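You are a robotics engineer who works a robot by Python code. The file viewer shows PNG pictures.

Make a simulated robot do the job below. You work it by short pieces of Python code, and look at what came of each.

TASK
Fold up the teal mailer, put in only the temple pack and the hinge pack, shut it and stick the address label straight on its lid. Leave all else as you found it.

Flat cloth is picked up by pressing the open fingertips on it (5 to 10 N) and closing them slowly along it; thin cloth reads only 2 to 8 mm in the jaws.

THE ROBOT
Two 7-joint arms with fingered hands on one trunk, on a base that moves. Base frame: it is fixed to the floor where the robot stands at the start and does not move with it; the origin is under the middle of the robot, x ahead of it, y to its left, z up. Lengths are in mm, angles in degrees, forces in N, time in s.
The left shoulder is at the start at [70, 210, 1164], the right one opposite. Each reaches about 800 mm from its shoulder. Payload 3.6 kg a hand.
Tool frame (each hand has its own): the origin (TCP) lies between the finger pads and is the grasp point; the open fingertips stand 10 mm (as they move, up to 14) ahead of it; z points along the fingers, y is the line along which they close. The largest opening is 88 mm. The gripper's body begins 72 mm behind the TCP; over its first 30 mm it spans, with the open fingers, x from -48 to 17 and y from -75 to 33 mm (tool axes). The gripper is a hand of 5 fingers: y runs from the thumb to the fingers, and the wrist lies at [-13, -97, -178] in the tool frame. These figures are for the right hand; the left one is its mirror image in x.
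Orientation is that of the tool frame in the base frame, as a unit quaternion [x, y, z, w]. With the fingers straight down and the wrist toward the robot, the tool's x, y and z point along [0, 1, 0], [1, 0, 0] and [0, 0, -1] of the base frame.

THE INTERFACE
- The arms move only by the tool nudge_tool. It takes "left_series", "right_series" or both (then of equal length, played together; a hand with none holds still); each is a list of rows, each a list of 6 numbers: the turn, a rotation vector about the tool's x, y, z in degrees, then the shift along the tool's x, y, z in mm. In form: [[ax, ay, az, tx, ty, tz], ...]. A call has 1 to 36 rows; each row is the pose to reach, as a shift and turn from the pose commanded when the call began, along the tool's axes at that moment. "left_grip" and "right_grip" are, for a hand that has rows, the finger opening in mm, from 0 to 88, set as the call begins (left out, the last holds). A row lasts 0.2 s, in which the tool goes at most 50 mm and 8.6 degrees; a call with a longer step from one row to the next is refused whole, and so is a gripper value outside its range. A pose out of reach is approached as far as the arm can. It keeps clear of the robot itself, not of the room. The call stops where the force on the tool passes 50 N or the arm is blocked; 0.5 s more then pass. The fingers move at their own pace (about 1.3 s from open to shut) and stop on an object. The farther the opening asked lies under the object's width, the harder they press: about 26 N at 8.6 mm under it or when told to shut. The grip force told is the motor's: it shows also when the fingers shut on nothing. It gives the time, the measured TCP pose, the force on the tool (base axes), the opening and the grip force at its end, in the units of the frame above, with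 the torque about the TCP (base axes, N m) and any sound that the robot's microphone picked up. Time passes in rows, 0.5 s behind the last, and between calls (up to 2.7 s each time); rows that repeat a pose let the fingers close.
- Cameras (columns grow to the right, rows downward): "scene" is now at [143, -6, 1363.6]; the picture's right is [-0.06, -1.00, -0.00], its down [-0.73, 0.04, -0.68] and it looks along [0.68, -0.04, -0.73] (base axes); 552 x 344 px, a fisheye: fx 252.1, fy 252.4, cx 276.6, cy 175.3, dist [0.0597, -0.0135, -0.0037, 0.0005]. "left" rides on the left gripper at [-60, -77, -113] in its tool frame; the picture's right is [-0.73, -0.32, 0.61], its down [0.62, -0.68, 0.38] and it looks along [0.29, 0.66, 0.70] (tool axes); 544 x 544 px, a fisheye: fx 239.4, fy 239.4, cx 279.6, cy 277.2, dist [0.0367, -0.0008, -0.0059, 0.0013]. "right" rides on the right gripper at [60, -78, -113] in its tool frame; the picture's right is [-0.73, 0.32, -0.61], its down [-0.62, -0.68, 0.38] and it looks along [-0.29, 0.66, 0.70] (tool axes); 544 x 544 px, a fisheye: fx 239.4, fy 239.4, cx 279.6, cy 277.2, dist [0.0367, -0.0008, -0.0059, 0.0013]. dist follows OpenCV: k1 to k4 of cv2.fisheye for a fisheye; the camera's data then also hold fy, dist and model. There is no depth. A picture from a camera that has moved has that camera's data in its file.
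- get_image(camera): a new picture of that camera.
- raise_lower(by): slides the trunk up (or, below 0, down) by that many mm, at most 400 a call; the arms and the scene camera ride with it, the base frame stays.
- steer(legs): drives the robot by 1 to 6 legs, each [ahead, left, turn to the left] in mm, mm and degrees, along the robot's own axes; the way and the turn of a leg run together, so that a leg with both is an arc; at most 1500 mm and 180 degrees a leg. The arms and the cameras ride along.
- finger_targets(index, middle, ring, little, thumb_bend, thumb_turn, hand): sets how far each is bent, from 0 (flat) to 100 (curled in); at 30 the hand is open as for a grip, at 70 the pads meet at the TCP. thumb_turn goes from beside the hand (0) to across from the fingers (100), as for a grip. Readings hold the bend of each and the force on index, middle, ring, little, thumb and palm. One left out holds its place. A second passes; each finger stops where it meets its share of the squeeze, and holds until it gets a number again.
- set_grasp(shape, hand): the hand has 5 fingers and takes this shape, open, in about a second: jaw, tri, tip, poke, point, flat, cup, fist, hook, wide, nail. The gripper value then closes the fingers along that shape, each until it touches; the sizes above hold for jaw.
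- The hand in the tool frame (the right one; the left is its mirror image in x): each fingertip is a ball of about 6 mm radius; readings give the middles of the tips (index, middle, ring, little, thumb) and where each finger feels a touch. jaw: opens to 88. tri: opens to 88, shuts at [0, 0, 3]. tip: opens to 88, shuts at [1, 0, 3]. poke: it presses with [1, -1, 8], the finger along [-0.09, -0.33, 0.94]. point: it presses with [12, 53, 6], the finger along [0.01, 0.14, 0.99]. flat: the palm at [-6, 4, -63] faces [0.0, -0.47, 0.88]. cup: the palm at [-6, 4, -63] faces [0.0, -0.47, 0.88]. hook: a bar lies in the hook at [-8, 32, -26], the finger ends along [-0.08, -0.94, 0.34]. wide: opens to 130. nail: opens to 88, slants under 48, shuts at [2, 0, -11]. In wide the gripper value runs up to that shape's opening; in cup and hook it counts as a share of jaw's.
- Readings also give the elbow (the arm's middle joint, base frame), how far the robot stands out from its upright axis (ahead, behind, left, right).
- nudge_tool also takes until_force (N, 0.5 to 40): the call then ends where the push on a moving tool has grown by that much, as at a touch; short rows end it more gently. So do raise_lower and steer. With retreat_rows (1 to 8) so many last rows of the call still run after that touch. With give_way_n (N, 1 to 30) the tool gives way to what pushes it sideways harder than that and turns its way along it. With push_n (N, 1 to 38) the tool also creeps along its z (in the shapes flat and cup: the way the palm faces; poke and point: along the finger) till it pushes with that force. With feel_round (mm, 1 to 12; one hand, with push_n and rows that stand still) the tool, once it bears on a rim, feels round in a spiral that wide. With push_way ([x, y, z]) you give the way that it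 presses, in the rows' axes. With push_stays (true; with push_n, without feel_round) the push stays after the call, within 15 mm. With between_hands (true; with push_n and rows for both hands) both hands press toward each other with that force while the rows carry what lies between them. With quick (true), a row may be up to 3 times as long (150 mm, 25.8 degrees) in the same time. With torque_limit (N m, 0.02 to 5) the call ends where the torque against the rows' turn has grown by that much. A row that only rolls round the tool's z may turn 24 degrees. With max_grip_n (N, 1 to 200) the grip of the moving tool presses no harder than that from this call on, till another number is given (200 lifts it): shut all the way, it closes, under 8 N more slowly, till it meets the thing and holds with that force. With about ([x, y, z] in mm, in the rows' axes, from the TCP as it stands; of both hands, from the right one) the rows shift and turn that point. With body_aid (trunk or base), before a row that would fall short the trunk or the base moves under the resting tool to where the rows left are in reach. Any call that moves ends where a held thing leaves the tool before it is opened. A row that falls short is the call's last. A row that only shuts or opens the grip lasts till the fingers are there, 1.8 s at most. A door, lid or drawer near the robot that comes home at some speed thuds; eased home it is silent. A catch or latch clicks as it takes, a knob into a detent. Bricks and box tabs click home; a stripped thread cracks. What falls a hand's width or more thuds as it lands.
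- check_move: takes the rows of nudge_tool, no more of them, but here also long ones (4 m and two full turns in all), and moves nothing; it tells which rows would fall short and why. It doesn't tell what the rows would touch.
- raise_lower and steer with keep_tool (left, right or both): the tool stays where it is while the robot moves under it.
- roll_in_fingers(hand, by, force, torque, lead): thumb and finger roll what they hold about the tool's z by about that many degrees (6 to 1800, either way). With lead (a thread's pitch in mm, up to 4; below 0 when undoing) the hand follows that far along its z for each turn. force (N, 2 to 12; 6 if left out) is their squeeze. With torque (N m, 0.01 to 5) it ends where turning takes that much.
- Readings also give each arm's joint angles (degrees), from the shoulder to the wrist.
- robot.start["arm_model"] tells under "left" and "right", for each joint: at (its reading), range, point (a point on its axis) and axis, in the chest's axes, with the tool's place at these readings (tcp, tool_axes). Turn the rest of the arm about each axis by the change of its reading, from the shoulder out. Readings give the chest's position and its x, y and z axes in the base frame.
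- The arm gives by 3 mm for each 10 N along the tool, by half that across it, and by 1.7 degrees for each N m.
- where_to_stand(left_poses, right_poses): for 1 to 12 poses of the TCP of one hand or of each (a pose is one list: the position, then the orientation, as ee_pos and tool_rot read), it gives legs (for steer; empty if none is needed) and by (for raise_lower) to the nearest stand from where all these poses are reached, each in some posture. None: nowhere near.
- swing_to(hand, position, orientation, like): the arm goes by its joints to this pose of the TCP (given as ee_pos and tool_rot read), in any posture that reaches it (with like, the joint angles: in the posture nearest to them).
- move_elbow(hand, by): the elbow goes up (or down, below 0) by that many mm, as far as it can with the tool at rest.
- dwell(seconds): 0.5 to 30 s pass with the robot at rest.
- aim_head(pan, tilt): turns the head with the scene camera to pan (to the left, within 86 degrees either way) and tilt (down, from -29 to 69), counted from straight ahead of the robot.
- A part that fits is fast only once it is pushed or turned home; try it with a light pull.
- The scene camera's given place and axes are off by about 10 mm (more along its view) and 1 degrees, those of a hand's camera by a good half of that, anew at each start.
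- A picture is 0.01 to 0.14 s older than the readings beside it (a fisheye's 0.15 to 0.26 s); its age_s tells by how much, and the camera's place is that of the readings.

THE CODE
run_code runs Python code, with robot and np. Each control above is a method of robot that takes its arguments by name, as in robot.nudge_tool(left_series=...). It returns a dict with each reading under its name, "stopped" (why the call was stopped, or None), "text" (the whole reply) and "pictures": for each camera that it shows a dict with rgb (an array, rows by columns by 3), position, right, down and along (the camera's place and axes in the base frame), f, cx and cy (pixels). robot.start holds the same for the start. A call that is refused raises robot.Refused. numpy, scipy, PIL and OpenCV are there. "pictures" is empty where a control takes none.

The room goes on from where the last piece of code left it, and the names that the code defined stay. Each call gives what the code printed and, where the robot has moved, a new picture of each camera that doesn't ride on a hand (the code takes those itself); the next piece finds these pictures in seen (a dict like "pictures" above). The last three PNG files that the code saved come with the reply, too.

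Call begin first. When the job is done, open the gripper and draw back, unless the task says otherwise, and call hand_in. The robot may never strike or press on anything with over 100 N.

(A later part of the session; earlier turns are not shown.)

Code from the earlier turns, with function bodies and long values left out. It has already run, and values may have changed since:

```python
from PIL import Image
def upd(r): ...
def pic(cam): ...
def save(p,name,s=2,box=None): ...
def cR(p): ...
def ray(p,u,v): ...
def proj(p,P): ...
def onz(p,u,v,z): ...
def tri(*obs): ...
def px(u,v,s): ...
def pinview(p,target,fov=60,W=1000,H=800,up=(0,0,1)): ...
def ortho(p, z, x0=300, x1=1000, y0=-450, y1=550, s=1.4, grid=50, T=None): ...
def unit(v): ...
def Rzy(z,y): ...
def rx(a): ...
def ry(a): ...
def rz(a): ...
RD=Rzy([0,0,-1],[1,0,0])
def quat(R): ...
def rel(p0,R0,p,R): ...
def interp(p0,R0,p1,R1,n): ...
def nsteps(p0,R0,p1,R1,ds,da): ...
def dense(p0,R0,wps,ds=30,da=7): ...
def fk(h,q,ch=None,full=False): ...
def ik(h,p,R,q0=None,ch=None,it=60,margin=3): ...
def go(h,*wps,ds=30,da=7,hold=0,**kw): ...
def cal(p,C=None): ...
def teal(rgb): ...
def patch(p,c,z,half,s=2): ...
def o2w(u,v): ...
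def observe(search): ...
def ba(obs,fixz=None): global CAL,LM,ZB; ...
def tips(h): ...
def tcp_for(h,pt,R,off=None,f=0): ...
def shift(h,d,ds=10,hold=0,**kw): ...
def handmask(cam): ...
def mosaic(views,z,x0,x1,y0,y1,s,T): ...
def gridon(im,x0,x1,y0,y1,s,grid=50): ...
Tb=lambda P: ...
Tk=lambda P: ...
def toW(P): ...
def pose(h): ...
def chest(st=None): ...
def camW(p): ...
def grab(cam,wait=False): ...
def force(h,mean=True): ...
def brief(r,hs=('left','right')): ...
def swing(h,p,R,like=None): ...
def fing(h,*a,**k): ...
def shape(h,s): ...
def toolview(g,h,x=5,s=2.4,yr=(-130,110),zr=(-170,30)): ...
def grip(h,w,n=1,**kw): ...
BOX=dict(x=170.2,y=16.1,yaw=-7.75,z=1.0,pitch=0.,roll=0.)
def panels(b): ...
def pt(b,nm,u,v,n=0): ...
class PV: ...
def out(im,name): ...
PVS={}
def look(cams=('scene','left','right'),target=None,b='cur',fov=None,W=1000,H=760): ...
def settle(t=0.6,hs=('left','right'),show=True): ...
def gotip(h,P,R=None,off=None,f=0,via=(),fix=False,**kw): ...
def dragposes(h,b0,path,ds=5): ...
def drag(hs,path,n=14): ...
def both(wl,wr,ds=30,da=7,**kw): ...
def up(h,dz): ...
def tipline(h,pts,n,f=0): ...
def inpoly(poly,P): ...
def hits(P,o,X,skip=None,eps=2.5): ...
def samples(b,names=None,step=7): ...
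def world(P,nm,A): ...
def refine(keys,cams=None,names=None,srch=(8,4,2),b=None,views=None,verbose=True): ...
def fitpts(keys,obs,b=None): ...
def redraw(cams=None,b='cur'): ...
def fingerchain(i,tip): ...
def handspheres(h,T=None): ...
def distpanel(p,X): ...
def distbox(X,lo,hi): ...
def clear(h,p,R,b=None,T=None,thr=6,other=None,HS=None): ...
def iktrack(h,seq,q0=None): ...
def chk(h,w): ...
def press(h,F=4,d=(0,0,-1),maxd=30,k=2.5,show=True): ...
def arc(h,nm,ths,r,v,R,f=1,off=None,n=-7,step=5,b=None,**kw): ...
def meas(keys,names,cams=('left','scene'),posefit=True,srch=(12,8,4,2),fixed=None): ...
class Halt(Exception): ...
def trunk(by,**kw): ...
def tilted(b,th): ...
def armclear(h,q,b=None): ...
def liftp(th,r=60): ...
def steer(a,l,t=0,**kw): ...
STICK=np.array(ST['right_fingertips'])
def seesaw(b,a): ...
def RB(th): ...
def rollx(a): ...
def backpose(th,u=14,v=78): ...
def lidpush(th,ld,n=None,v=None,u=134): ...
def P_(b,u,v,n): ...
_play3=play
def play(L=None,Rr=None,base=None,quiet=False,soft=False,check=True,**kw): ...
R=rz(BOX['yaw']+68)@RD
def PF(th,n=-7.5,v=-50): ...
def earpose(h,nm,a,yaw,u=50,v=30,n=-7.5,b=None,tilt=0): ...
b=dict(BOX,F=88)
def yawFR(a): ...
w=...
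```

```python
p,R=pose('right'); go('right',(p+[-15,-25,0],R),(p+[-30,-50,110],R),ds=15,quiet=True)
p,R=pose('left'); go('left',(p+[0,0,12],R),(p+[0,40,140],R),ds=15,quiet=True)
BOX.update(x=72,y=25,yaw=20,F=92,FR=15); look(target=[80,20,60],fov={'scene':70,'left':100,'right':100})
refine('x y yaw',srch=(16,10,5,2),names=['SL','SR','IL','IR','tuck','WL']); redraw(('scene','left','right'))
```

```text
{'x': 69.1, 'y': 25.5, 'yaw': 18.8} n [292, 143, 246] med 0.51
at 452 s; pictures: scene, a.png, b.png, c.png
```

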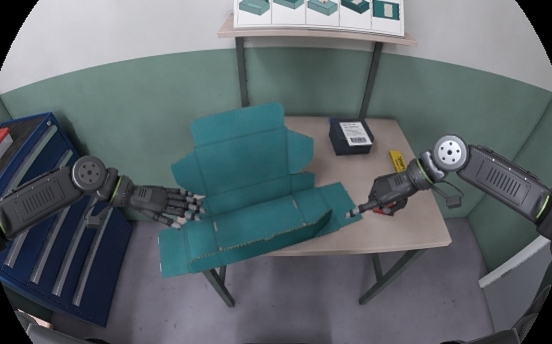

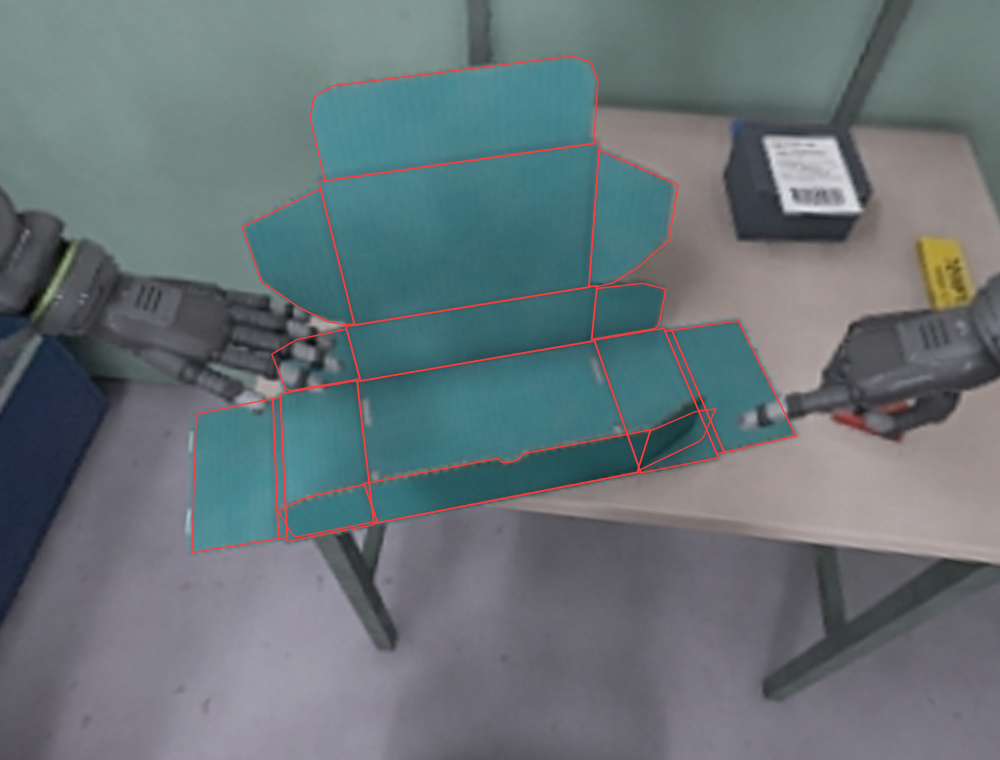

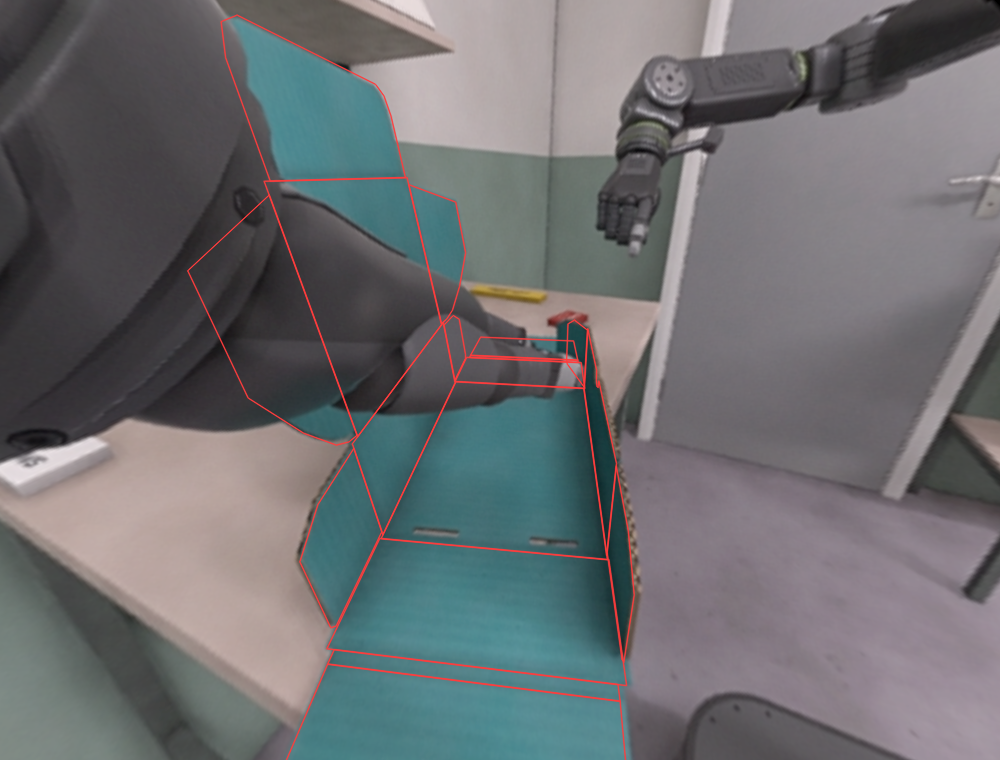

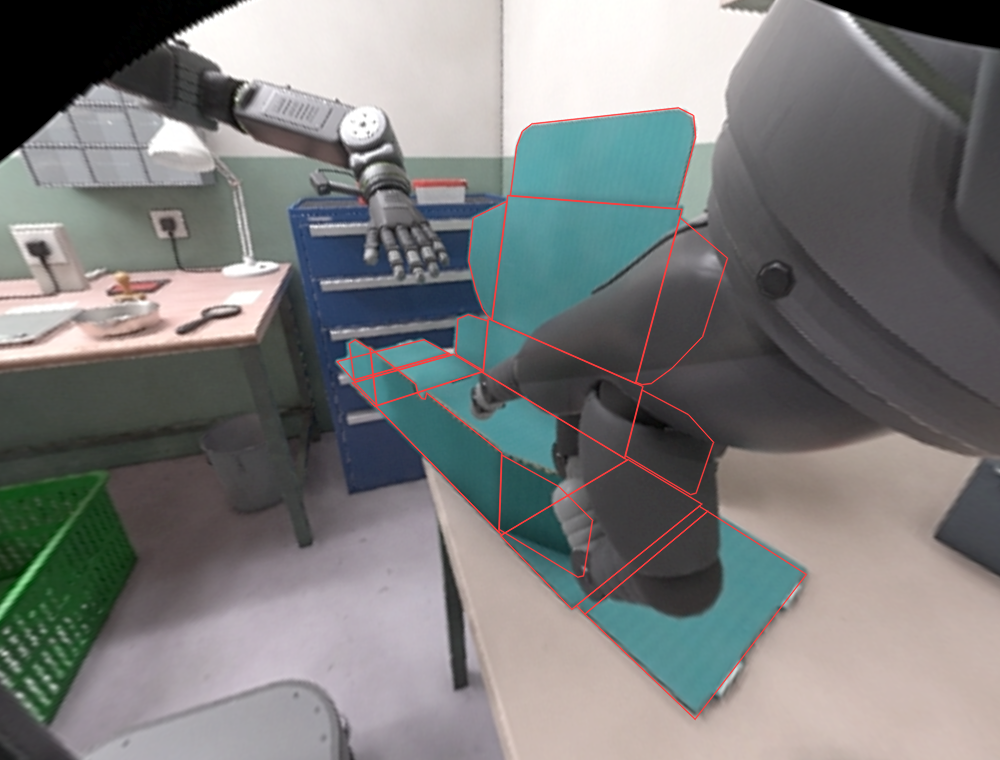

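```python
BOX.update(FR=28); refine('F FR',srch=(6,3),names=['F','FL','FR'])
shape('left','poke'); settle(1,show=False)
R=rz(-50)@RD
P=pt(BOX,'FL',52,54,-22)
w=[(tcp_for('left',x,R),R) for x in(P+[0,0,70],P)]
print([c for c in [clear('left',*x) for x in dense(*pose('left'),w,ds=15)] if c])
go('left',*w,quiet=True)
gotip('left',[-20,166,55],R,ds=5,quiet=True)
BOX.update(x=84,y=25,yaw=9); look(target=[80,20,60],fov={'scene':70,'left':100,'right':100})
refine('x y yaw',srch=(16,10,5,2),names=['SL','SR','IL','IR','tuck','WL']); redraw(('scene',))
```

```text
{'F': 91.6, 'FR': 26.1} n [133, 92, 126] med 0.5
[['FL/mid1:5']]
['left hand would fall short: row 5, 6, 7 (row 5: joint 4 at its end (1 is at the shoulder); short by 21.0 mm and 6.0 degrees; another posture of the arm reaches the last pose; with body_aid the robot looks for a place from which the rows are in reach)']
Traceback (most recent call last):
  File "code73", line 8, in <module>
    go('left',*w,quiet=True)
    ~~^^^^^^^^^^^^^^^^^^^^^^
  File "code7", line 32, in go
    return play(**{('L' if h=='left' else 'Rr'):s},**kw)
  File "code69", line 10, in play
    print([l[:330] for l in c['text'].split('\n') if 'fall short' in l]); raise Halt('not in reach; nothing moved')
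                                                                          ^^^^^^^^^^^^^^^^^^^^^^^^^^^^^^^^^^^^^^^^^
Halt: not in reach; nothing moved
at 454 s; pictures: scene
```

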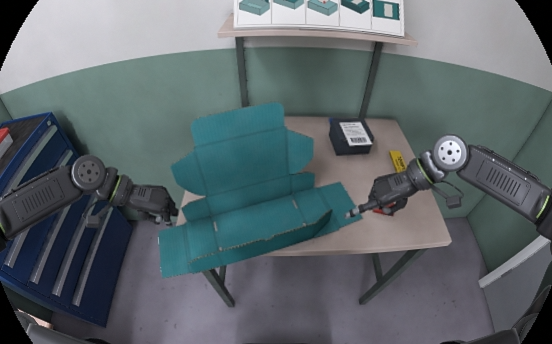

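```python
trunk(60)
R=rz(-55)@RD
P=pt(BOX,'FL',52,56,-24)
w=[(tcp_for('left',x,R),R) for x in(P+[0,0,45],P)]
print([c for c in [clear('left',*x) for x in dense(*pose('left'),w,ds=15)] if c])
go('left',*w,quiet=True)
gotip('left',[-20,166,57],R,ds=5,quiet=True)
BOX.update(x=84,y=25,yaw=9); look(target=[80,20,60],fov={'scene':70,'left':100,'right':100})
refine('x y yaw',srch=(16,10,5,2),names=['SL','SR','IL','IR','tuck','WL']); redraw(('scene',))
```

```text
chest [-391.18  -14.78  444.2 ] None
[]
{'x': 85.9, 'y': 34.6, 'yaw': 10.9} n [269, 193, 219] med 0.57
at 461 s; pictures: scene, b.png, c.png, a.png
```

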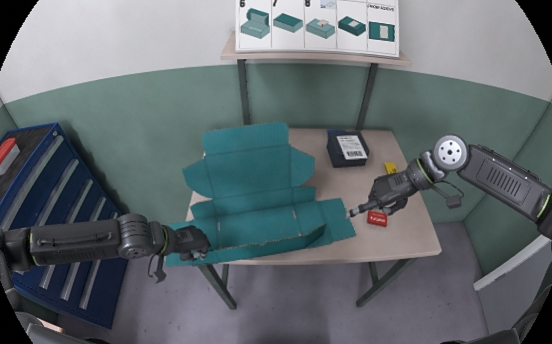

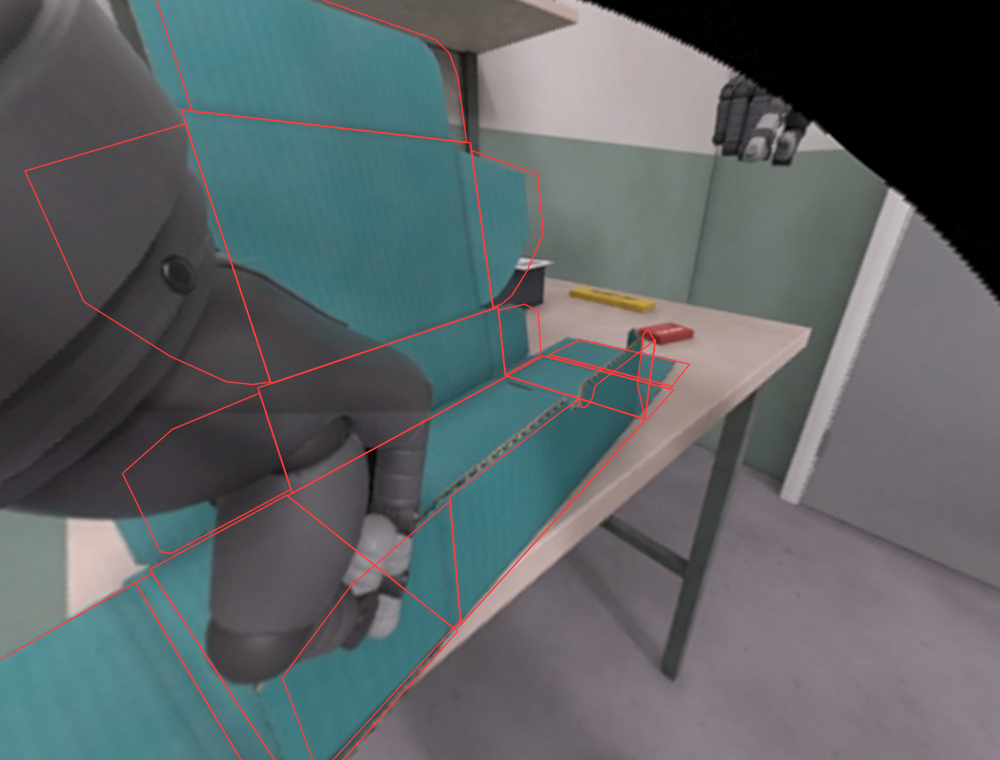

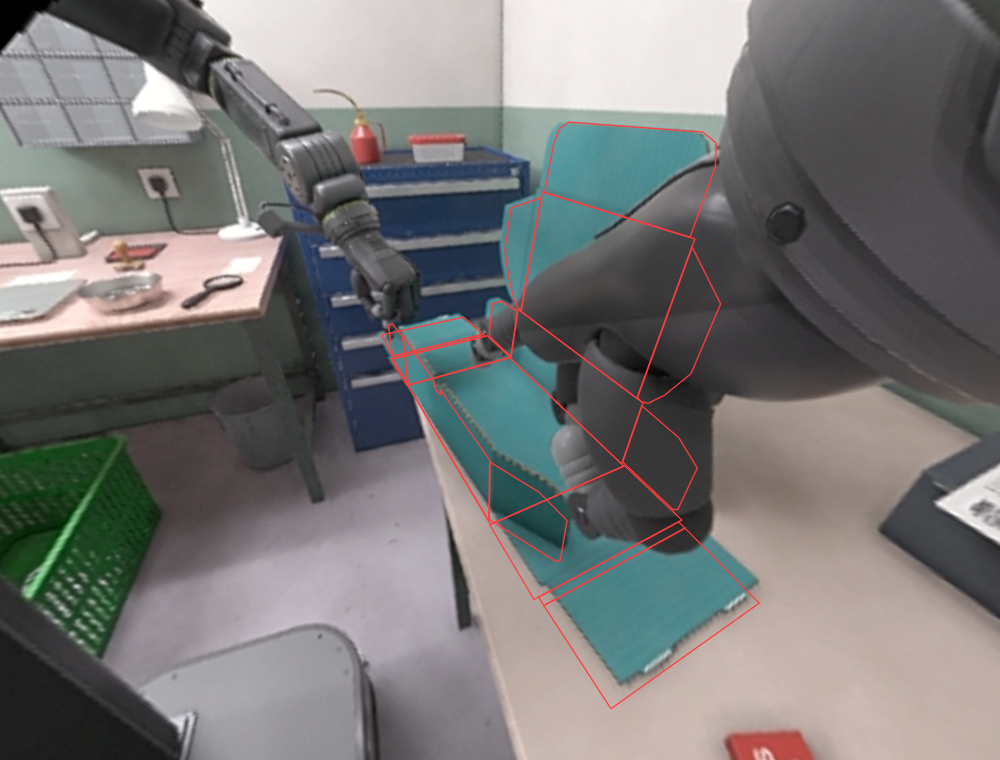

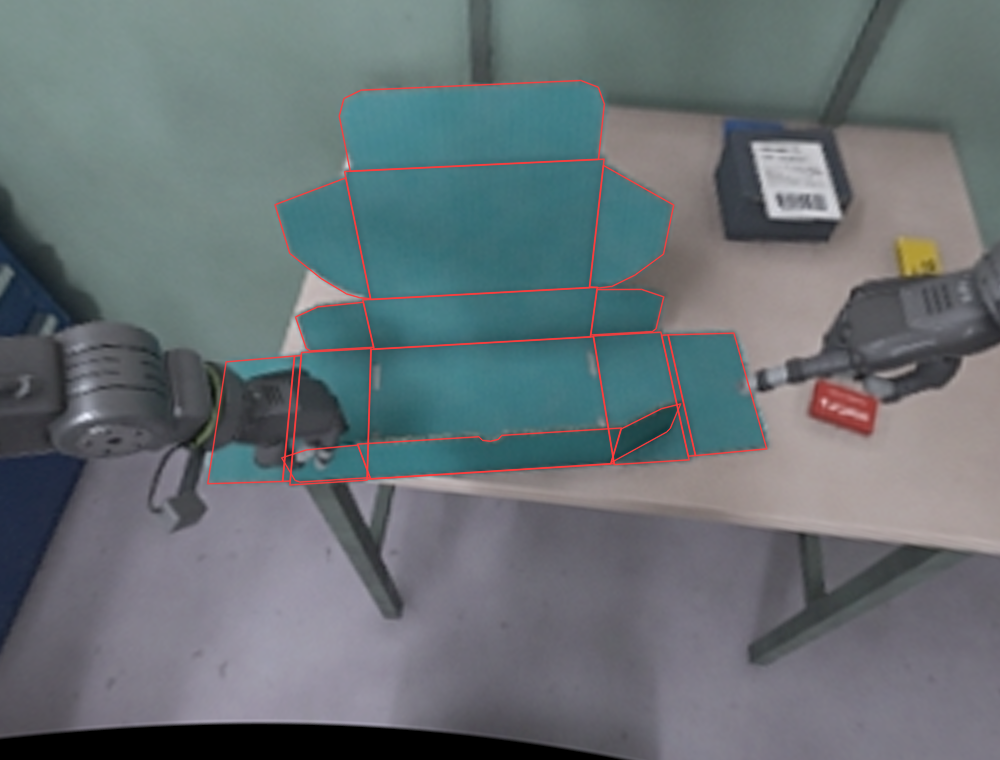

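```python
gotip('left',[-26,188,52],R,ds=6,quiet=True)
gotip('left',[22,205,52],R,ds=5,quiet=True)
p,R=pose('left'); go('left',(p+[-15,0,5],R),(p+[-15,10,90],R),quiet=True)
BOX.update(x=104,y=41,yaw=1); look(target=[100,30,60],fov={'scene':70,'left':100,'right':100})
refine('x y yaw',srch=(16,10,5,2),names=['SL','SR','IL','IR','tuck','WL']); refine('F FR',srch=(6,3),names=['F','FL','FR']);redraw(('scene','left','right'))
```

```text
{'x': 106.6, 'y': 39.2, 'yaw': 2.3} n [298, 220, 202] med 0.74
{'F': 91.9, 'FR': 26.3} n [142, 109, 137] med 0.5
at 466 s; pictures: scene, a.png, b.png, c.png
```

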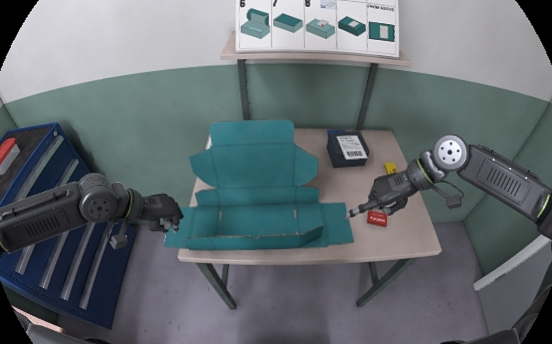

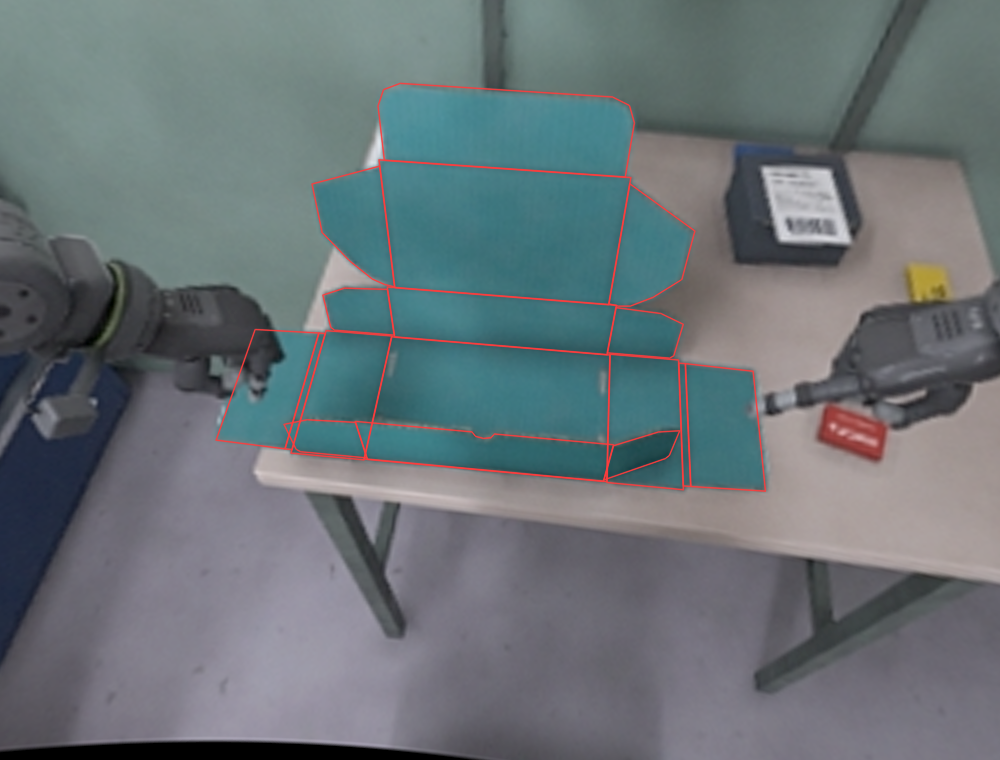

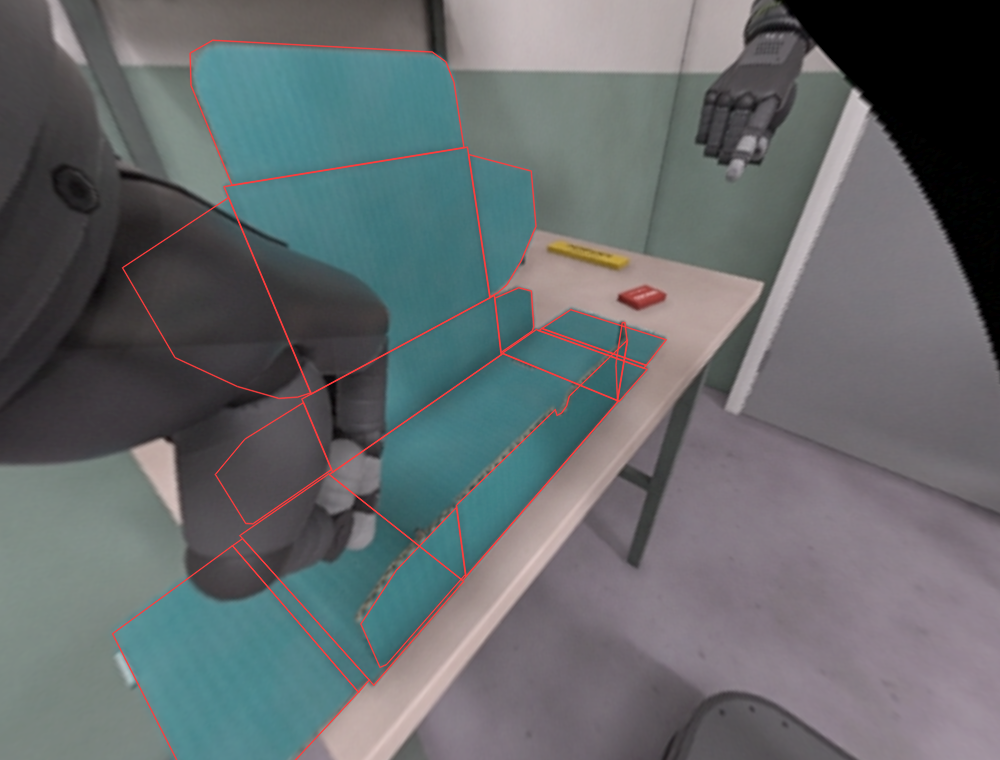

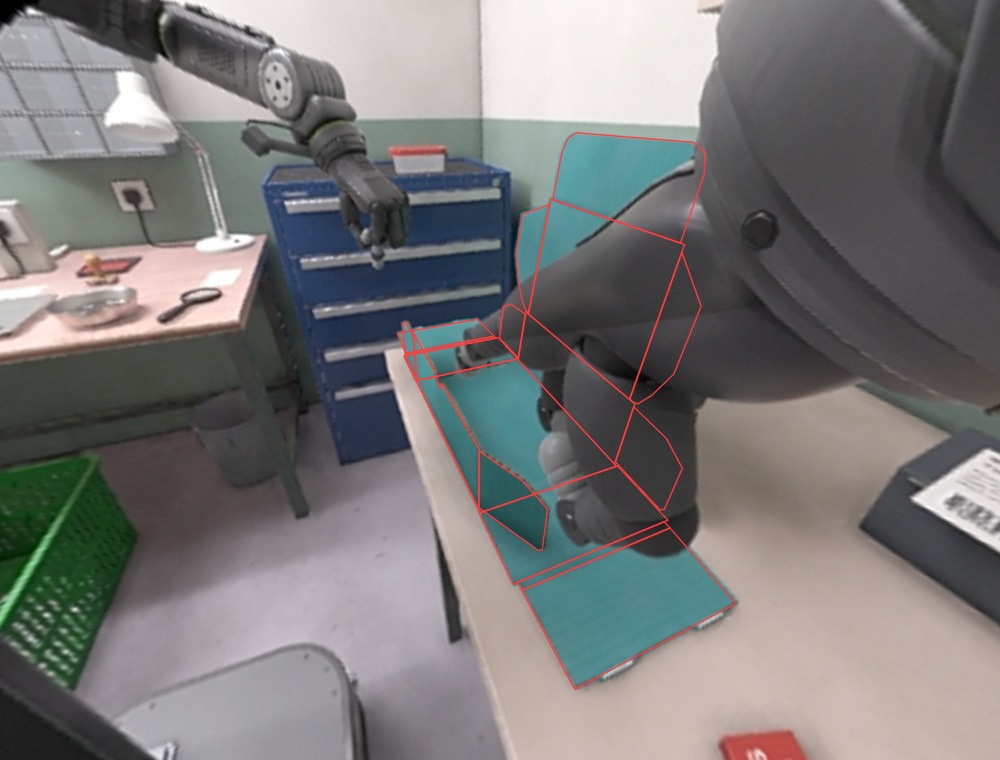

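```python
steer(50,25)
def pin(h,x,y,yaw,F=16,z0=110):
    R=rz(BOX['yaw']+yaw)@RD; P=pt(BOX,'base',x,y,17)
    w=[(tcp_for(h,c,R),R) for c in(P+[0,0,z0],P)]
    print('pin path',[c for c in [clear(h,*x) for x in dense(*pose(h),w,ds=15)] if c])
    go(h,*w,quiet=True); press(h,F)
pin('left',-6,0,-65)
def fitpose(cams=('scene','left','right'),names=('SL','SR','IL','IR','base'),target=None,fov=None,srch=(8,4,2)):
    look(cams,target=target if target is not None else [BOX['x'],BOX['y'],50],fov=fov or {'scene':65,'left':100,'right':100})
    refine('x y yaw',cams=cams,srch=srch,names=list(names)); redraw(cams)
b=dict(BOX,F=90)
w=[earpose('right','FR',26,yawFR(26),n=-28,v=110),earpose('right','FR',26,yawFR(26),n=-28)]
print([c for c in [clear('right',*x) for x in dense(*pose('right'),w,ds=15)] if c])
go('right',*w,ds=25,quiet=True)
go('right',*[earpose('right','FR',a,yawFR(a),b=b) for a in range(25,81,5)],ds=8,quiet=True); settle()
BOX['FR']=80; fitpose()
```

```text
chest [-340.17    9.7   442.3 ] [118.2, 299.6, -14.3] None
pin path []
left pressing 14.7 tip [101.42  36.98   9.09] [15.5, 0.0, 0.0, 0.0, 0.0, 0.0]
[]
t=483.1
 left p=[102.9  39.6  11.7] Fm=[-4.   6.1 18.2] w=0.0 ff=[17.8, 0.0, 0.0, 0.0, 0.1, 0.0] q=[59, 36, -97, 98, 52, -34, 12]
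 right p=[  83.5 -174.2    9.5] Fm=[-0.5 -0.6 -0.2] w=68.9 ff=[0.7, 0.1, 0.0, 0.1, 0.1, 0.1] q=[56, 56, -92, 95, 103, -38, -62]
  * left_touch: [[-4.0, 4.3, 9.6], None, None, None, None]
  * right_touch: [[8.6, 88.1, -20.2], None, None, None, None]
{'x': 106.0, 'y': 38.8, 'yaw': 2.4} n [206, 147, 177] med 0.81
at 485 s; pictures: scene, a.png, b.png, c.png
```

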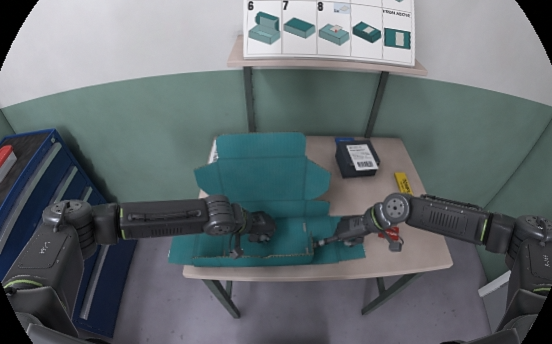

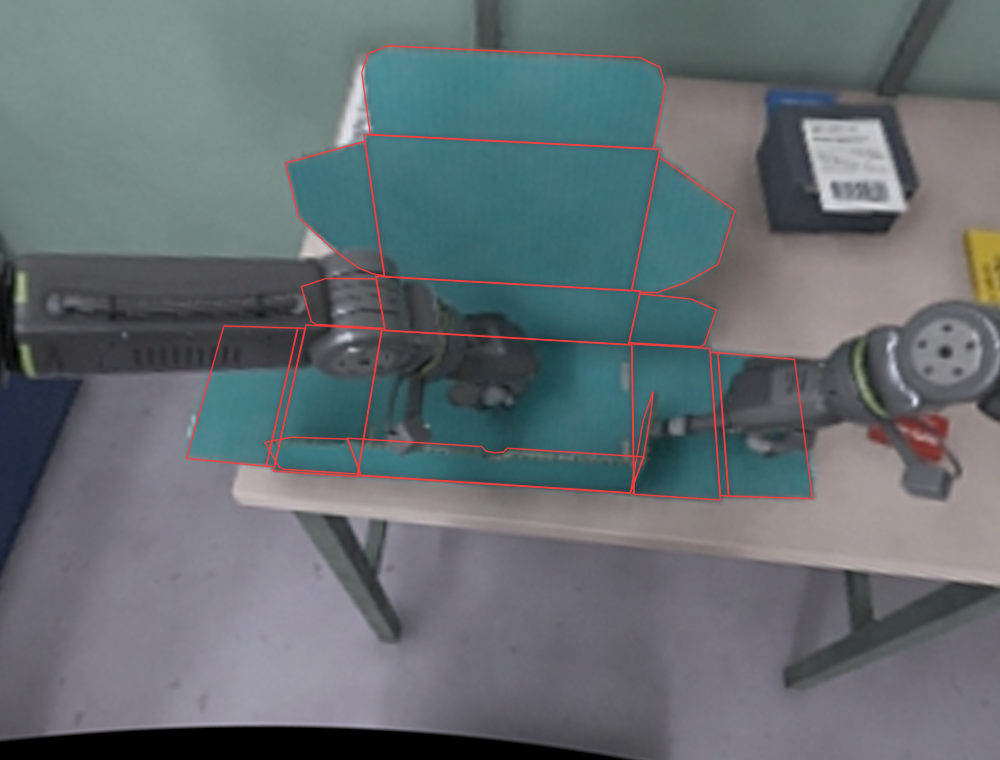

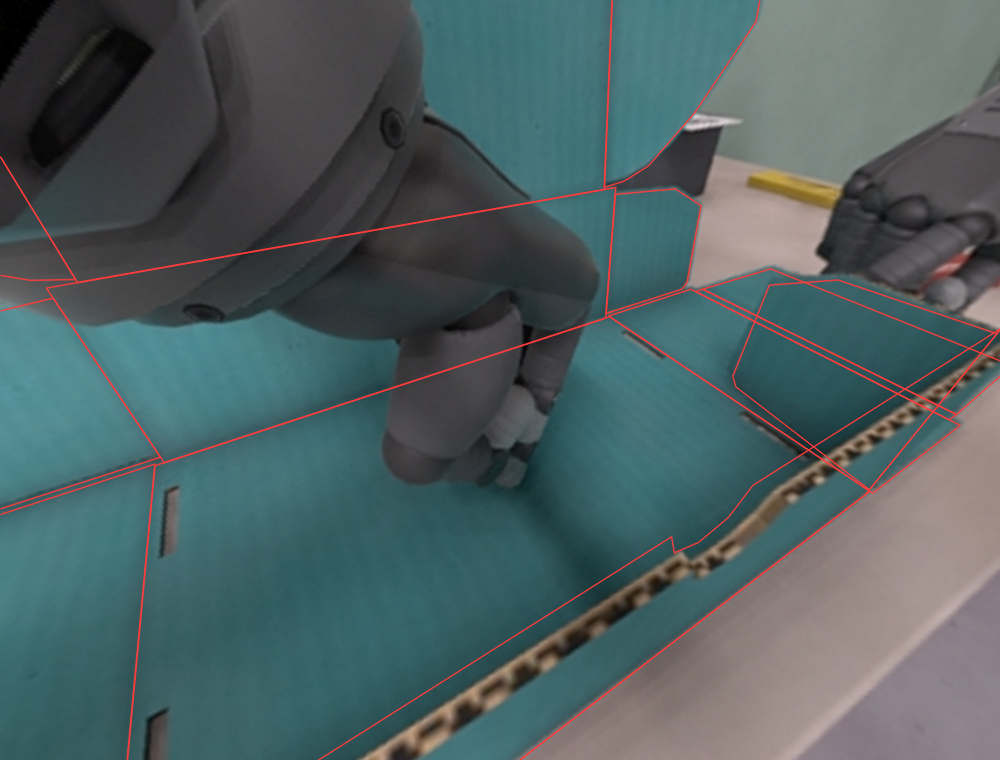

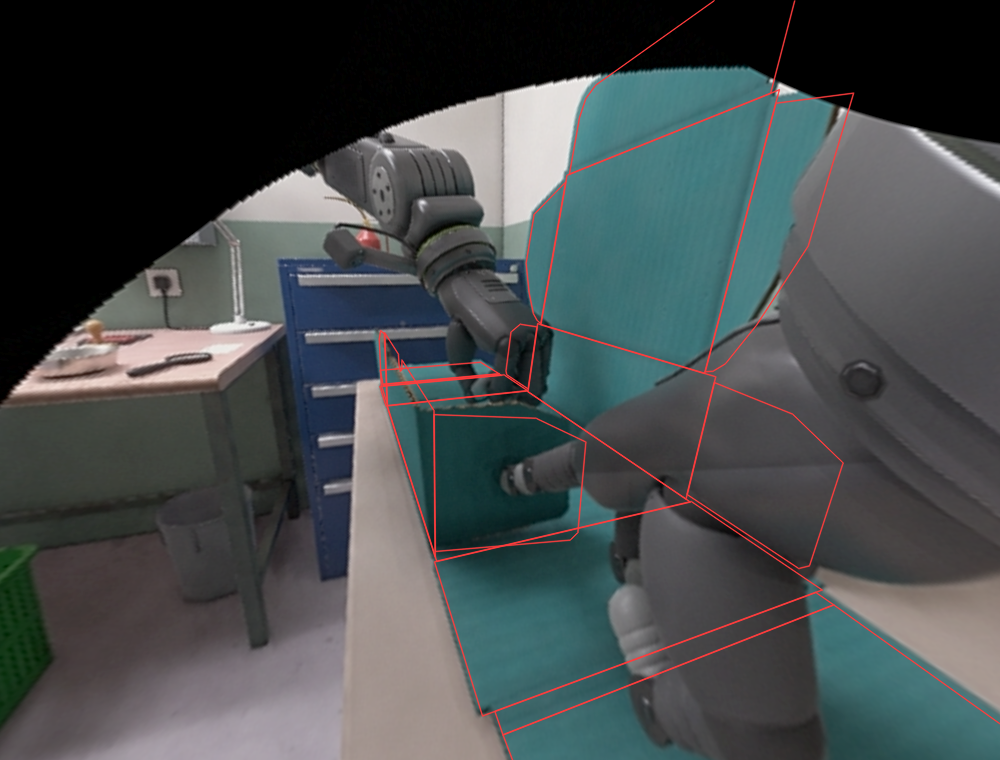

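```python
b=dict(BOX,F=85)
go('right',*[earpose('right','FR',a,yawFR(a),b=b) for a in range(85,126,5)],ds=8,quiet=True); settle(hs=['right'])
BOX.update(F=80,FR=125); look(target=[80,-30,40],fov={'scene':50,'left':90,'right':90}); refine('F',srch=(8,4,2),names=['F','FL']); refine('FR',srch=(8,4,2),names=['FR']); out(PVS['left'].draw(BOX),'d.png')
go('right',*[earpose('right','FR',a,yawFR(a),b=b) for a in range(115,60,-10)],ds=10,quiet=True)
p,R=pose('right'); go('right',(p+[0,-40,50],R),quiet=True)
BOX.update(F=82,FR=88); look(target=[80,-30,40],fov={'scene':50,'left':90,'right':90}); refine('F',srch=(8,4,2),names=['F','FL']); refine('FR',srch=(8,4,2),names=['FR']); redraw(('scene','left'))
out(np.array(Image.open('d.png')),'c.png')
```

```text
t=488.4
 right p=[  96.  -134.5   12. ] Fm=[ 0.7 -0.5 -0. ] w=63.6 ff=[0.8, 0.0, 0.0, 0.1, 0.1, 0.0] q=[58, 47, -92, 90, 105, -45, -69]
  * left_touch: [[-4.4, 3.1, 8.8], None, None, None, None]
  * right_touch: [[20.9, 79.6, -11.6], None, None, None, None]
{'F': 83.2} n [90, 40, 48] med 0.5
{'FR': 123.1} n [20, 15, 23] med 0.73
{'F': 83.5} n [91, 48, 90] med 0.75
{'FR': 90.4} n [24, 17, 29] med 0.5
at 493 s; pictures: scene, a.png, b.png, c.png
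```

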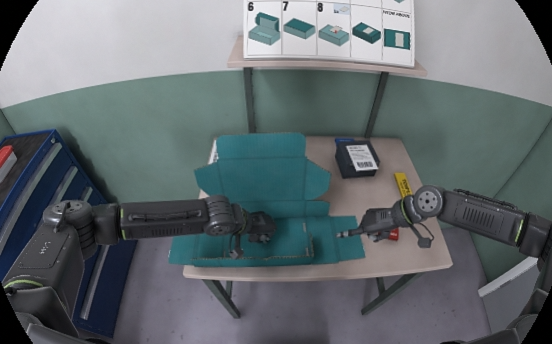

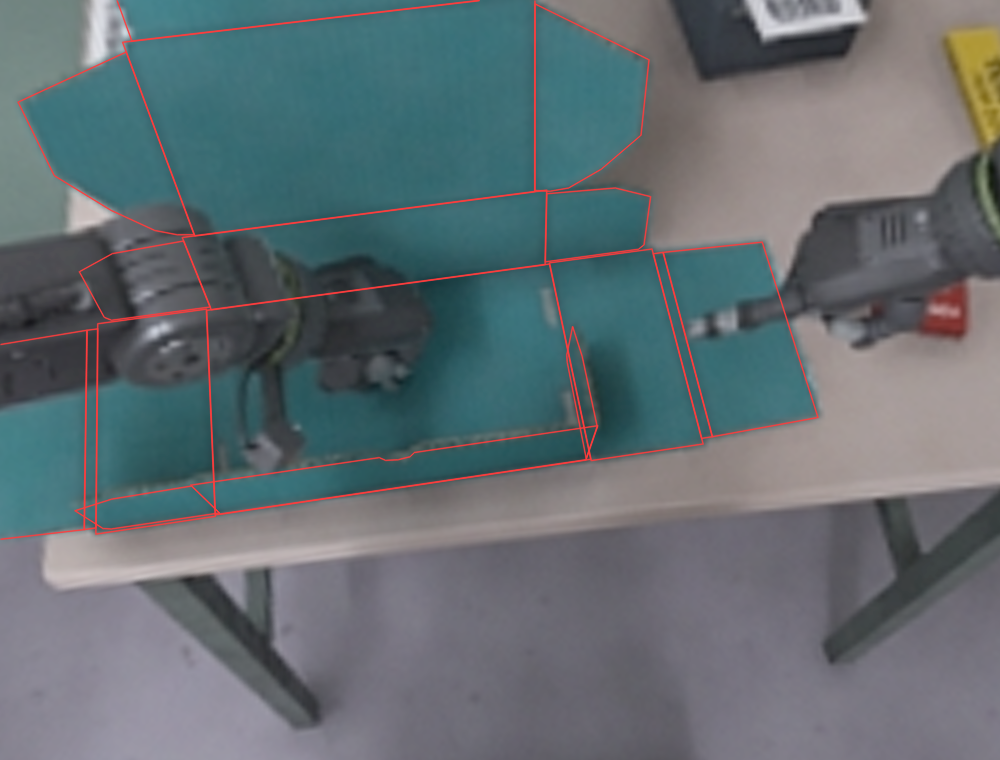

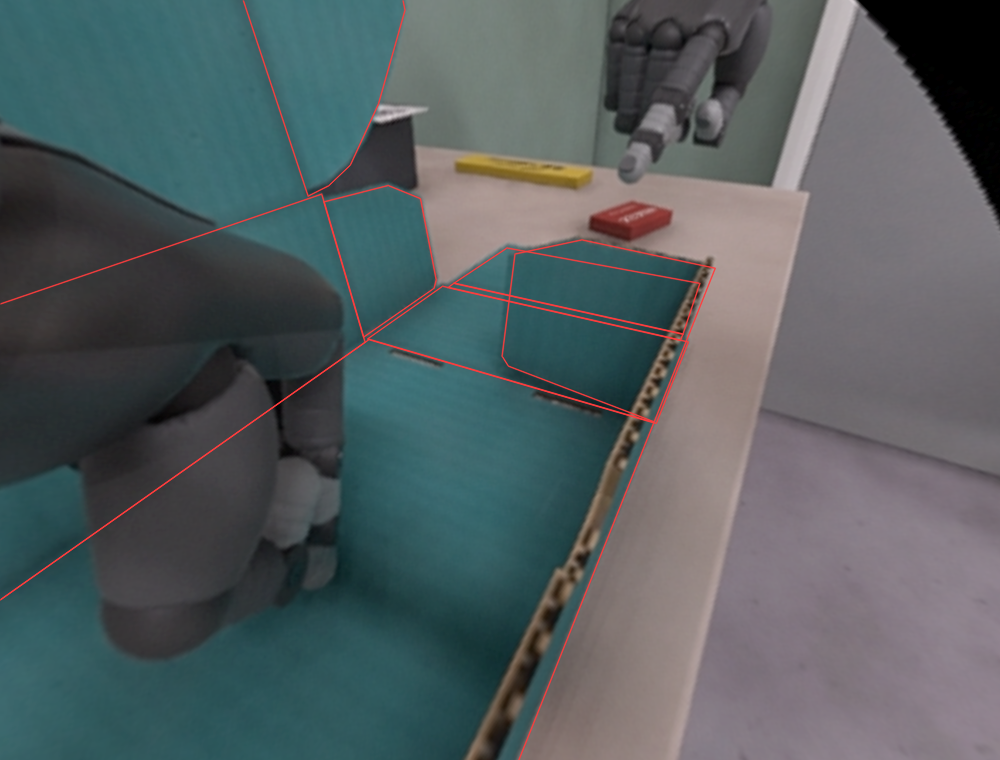

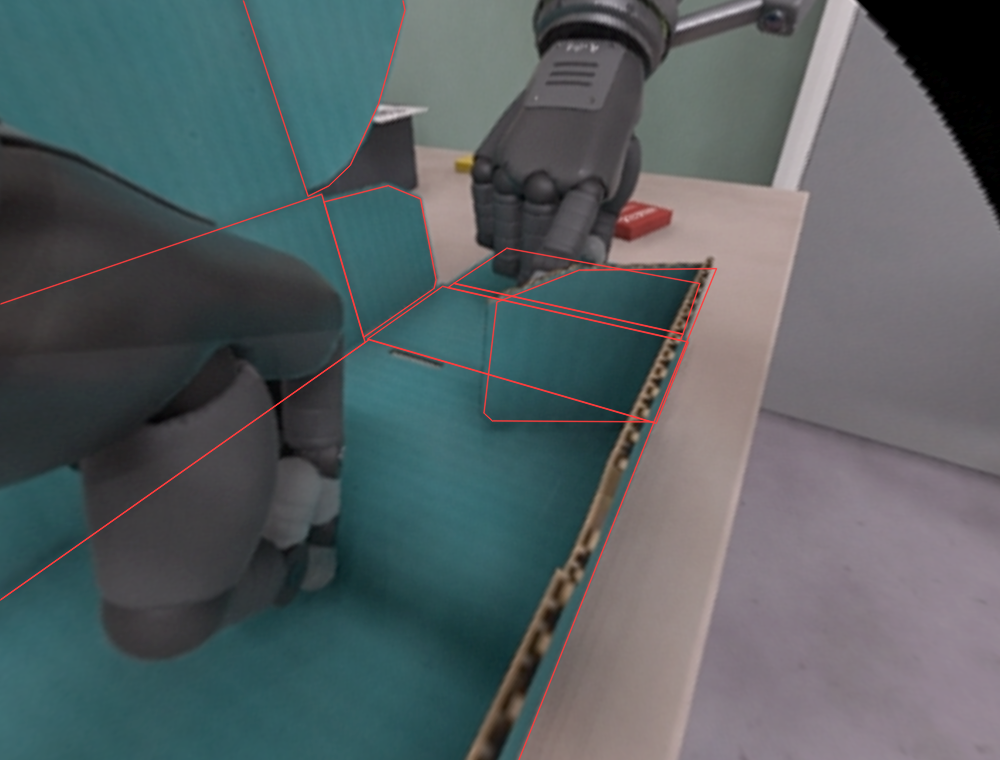

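```python
BOX.update(F=84)
b=dict(BOX,B=86)
def yawBR(a): return 88+0*a
w=[earpose('right','BR',0,88,u=110,n=-28,v=70),earpose('right','BR',0,88,u=100,n=-24,v=32),earpose('right','BR',0,88,n=-24)]
print([c for c in [clear('right',*x) for x in dense(*pose('right'),w,ds=15)] if c])
for a in (0,20,45,70,90,110,126):
    x=earpose('right','BR',a,yawBR(a),b=b); q,e,ea=ik('right',*x); print(a,clear('right',*x,dict(b,BR=a,B=90)),np.round(q),round(e))
```

```text
[]
0 ['BR/idx2:3'] [ 55.  33. -72.  49. 109. -65. -91.] 0
20 ['BR/idx3:3'] [ 53.  38. -72.  57. 108. -63. -88.] 0
45 ['BR/idx3:2'] [ 52.  41. -73.  66. 107. -60. -83.] 0
70 ['BR/idx3:0'] [ 51.  43. -74.  72. 105. -58. -78.] 0
90 ['BR/idx3:-1'] [ 50.  43. -74.  75. 103. -56. -75.] 0
110 ['BR/idx3:-2'] [ 51.  41. -75.  76. 101. -55. -72.] 0
126 ['BR/idx3:-2'] [ 51.  39. -75.  75. 100. -55. -71.] 0
at 493 s; pictures: none, as the robot has not moved
```

```python
go('right',*w,ds=25,quiet=True)
go('right',*[earpose('right','BR',a,88,b=b) for a in range(0,71,5)],ds=8,quiet=True); settle(hs=['right'])
BOX.update(BR=70,B=90); look(('scene','left'),target=[150,-30,40],fov={'scene':50,'left':90,'right':90})
```

```text
t=500.3
 right p=[ 156.9 -183.7   12.1] Fm=[ 9.  -7.3  1.7] w=67.5 ff=[11.0, 0.0, 0.1, 0.0, 0.0, 0.0] q=[59, 45, -88, 74, 116, -50, -80]
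  * left_touch: [[-4.0, 3.0, 9.0], None, None, None, None]
  * right_touch: [[-1.8, 84.8, -21.3], None, None, None, None]
at 500 s; pictures: scene, a.png, b.png
```

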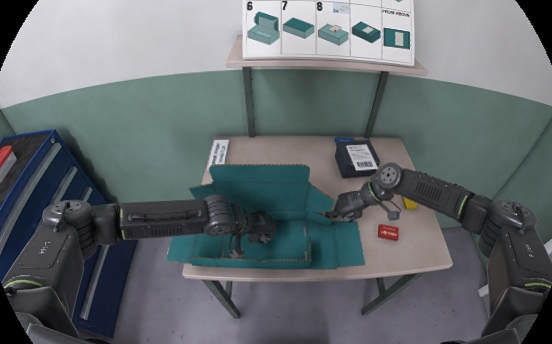

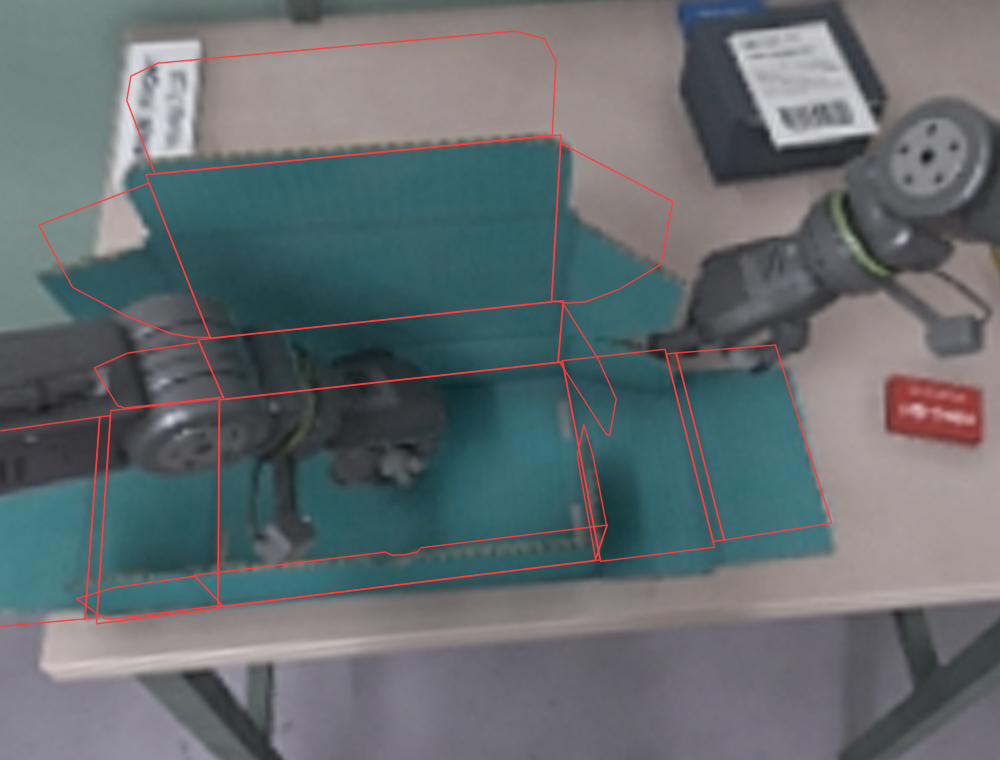

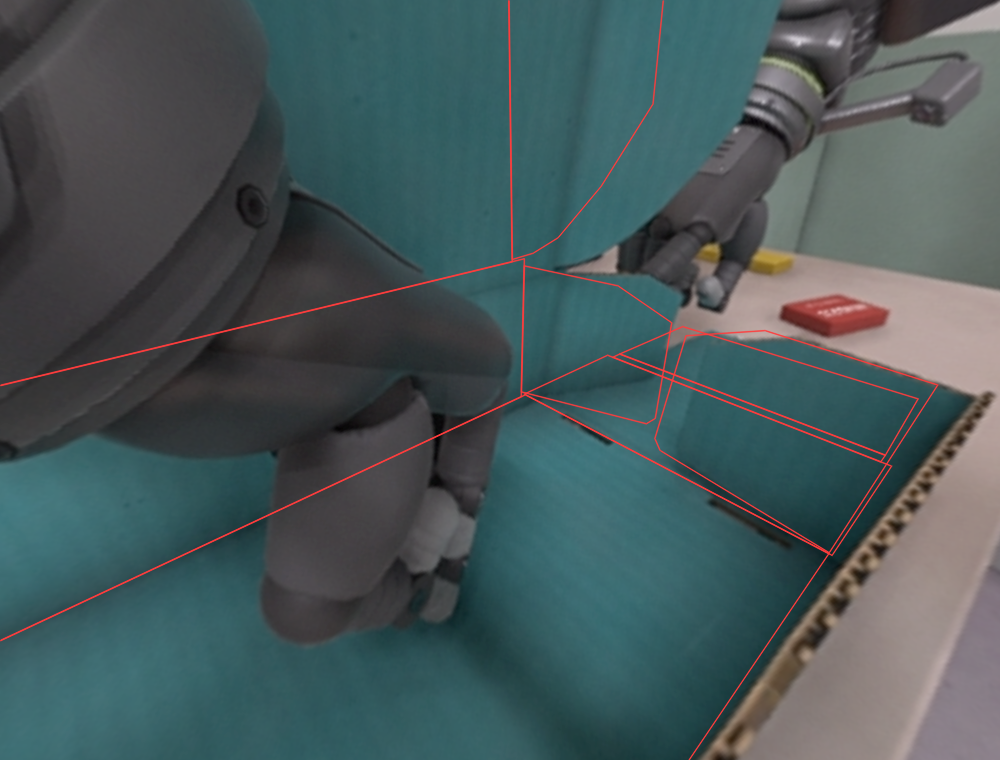

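```python
go('right',*[earpose('right','BR',a,88,b=b) for a in (55,40,20,0)],ds=10,quiet=True); settle()
BOX.update(yaw=-1,BR=10,B=92); fitpose(target=[130,0,60]); refine('B',srch=(8,4,2),names=['tuck','WL','BL']); refine('BR',srch=(8,4,2),names=['BR']); redraw(('scene','left','right'))
```

```text
t=502.9
 left p=[101.3  36.9  10.7] Fm=[-5.5  1.7 17.7] w=0.0 ff=[17.5, 0.1, 0.1, 0.0, 0.0, 0.1] q=[58, 36, -97, 98, 52, -33, 12]
 right p=[ 204.6 -199.    10.9] Fm=[-0.1 -0.1  0. ] w=68.7 ff=[0.1, 0.1, 0.0, 0.0, 0.0, 0.0] q=[61, 35, -85, 53, 118, -61, -91]
  * left_touch: [[-4.3, 4.3, 9.0], None, None, None, None]
{'x': 100.1, 'y': 39.9, 'yaw': -0.7} n [206, 78, 190] med 0.69
{'B': 93.8} n [103, 13, 4] med 0.47
{'BR': 4.2} n [21, 21, 0] med 0.75
at 503 s; pictures: scene, a.png, b.png, c.png
```

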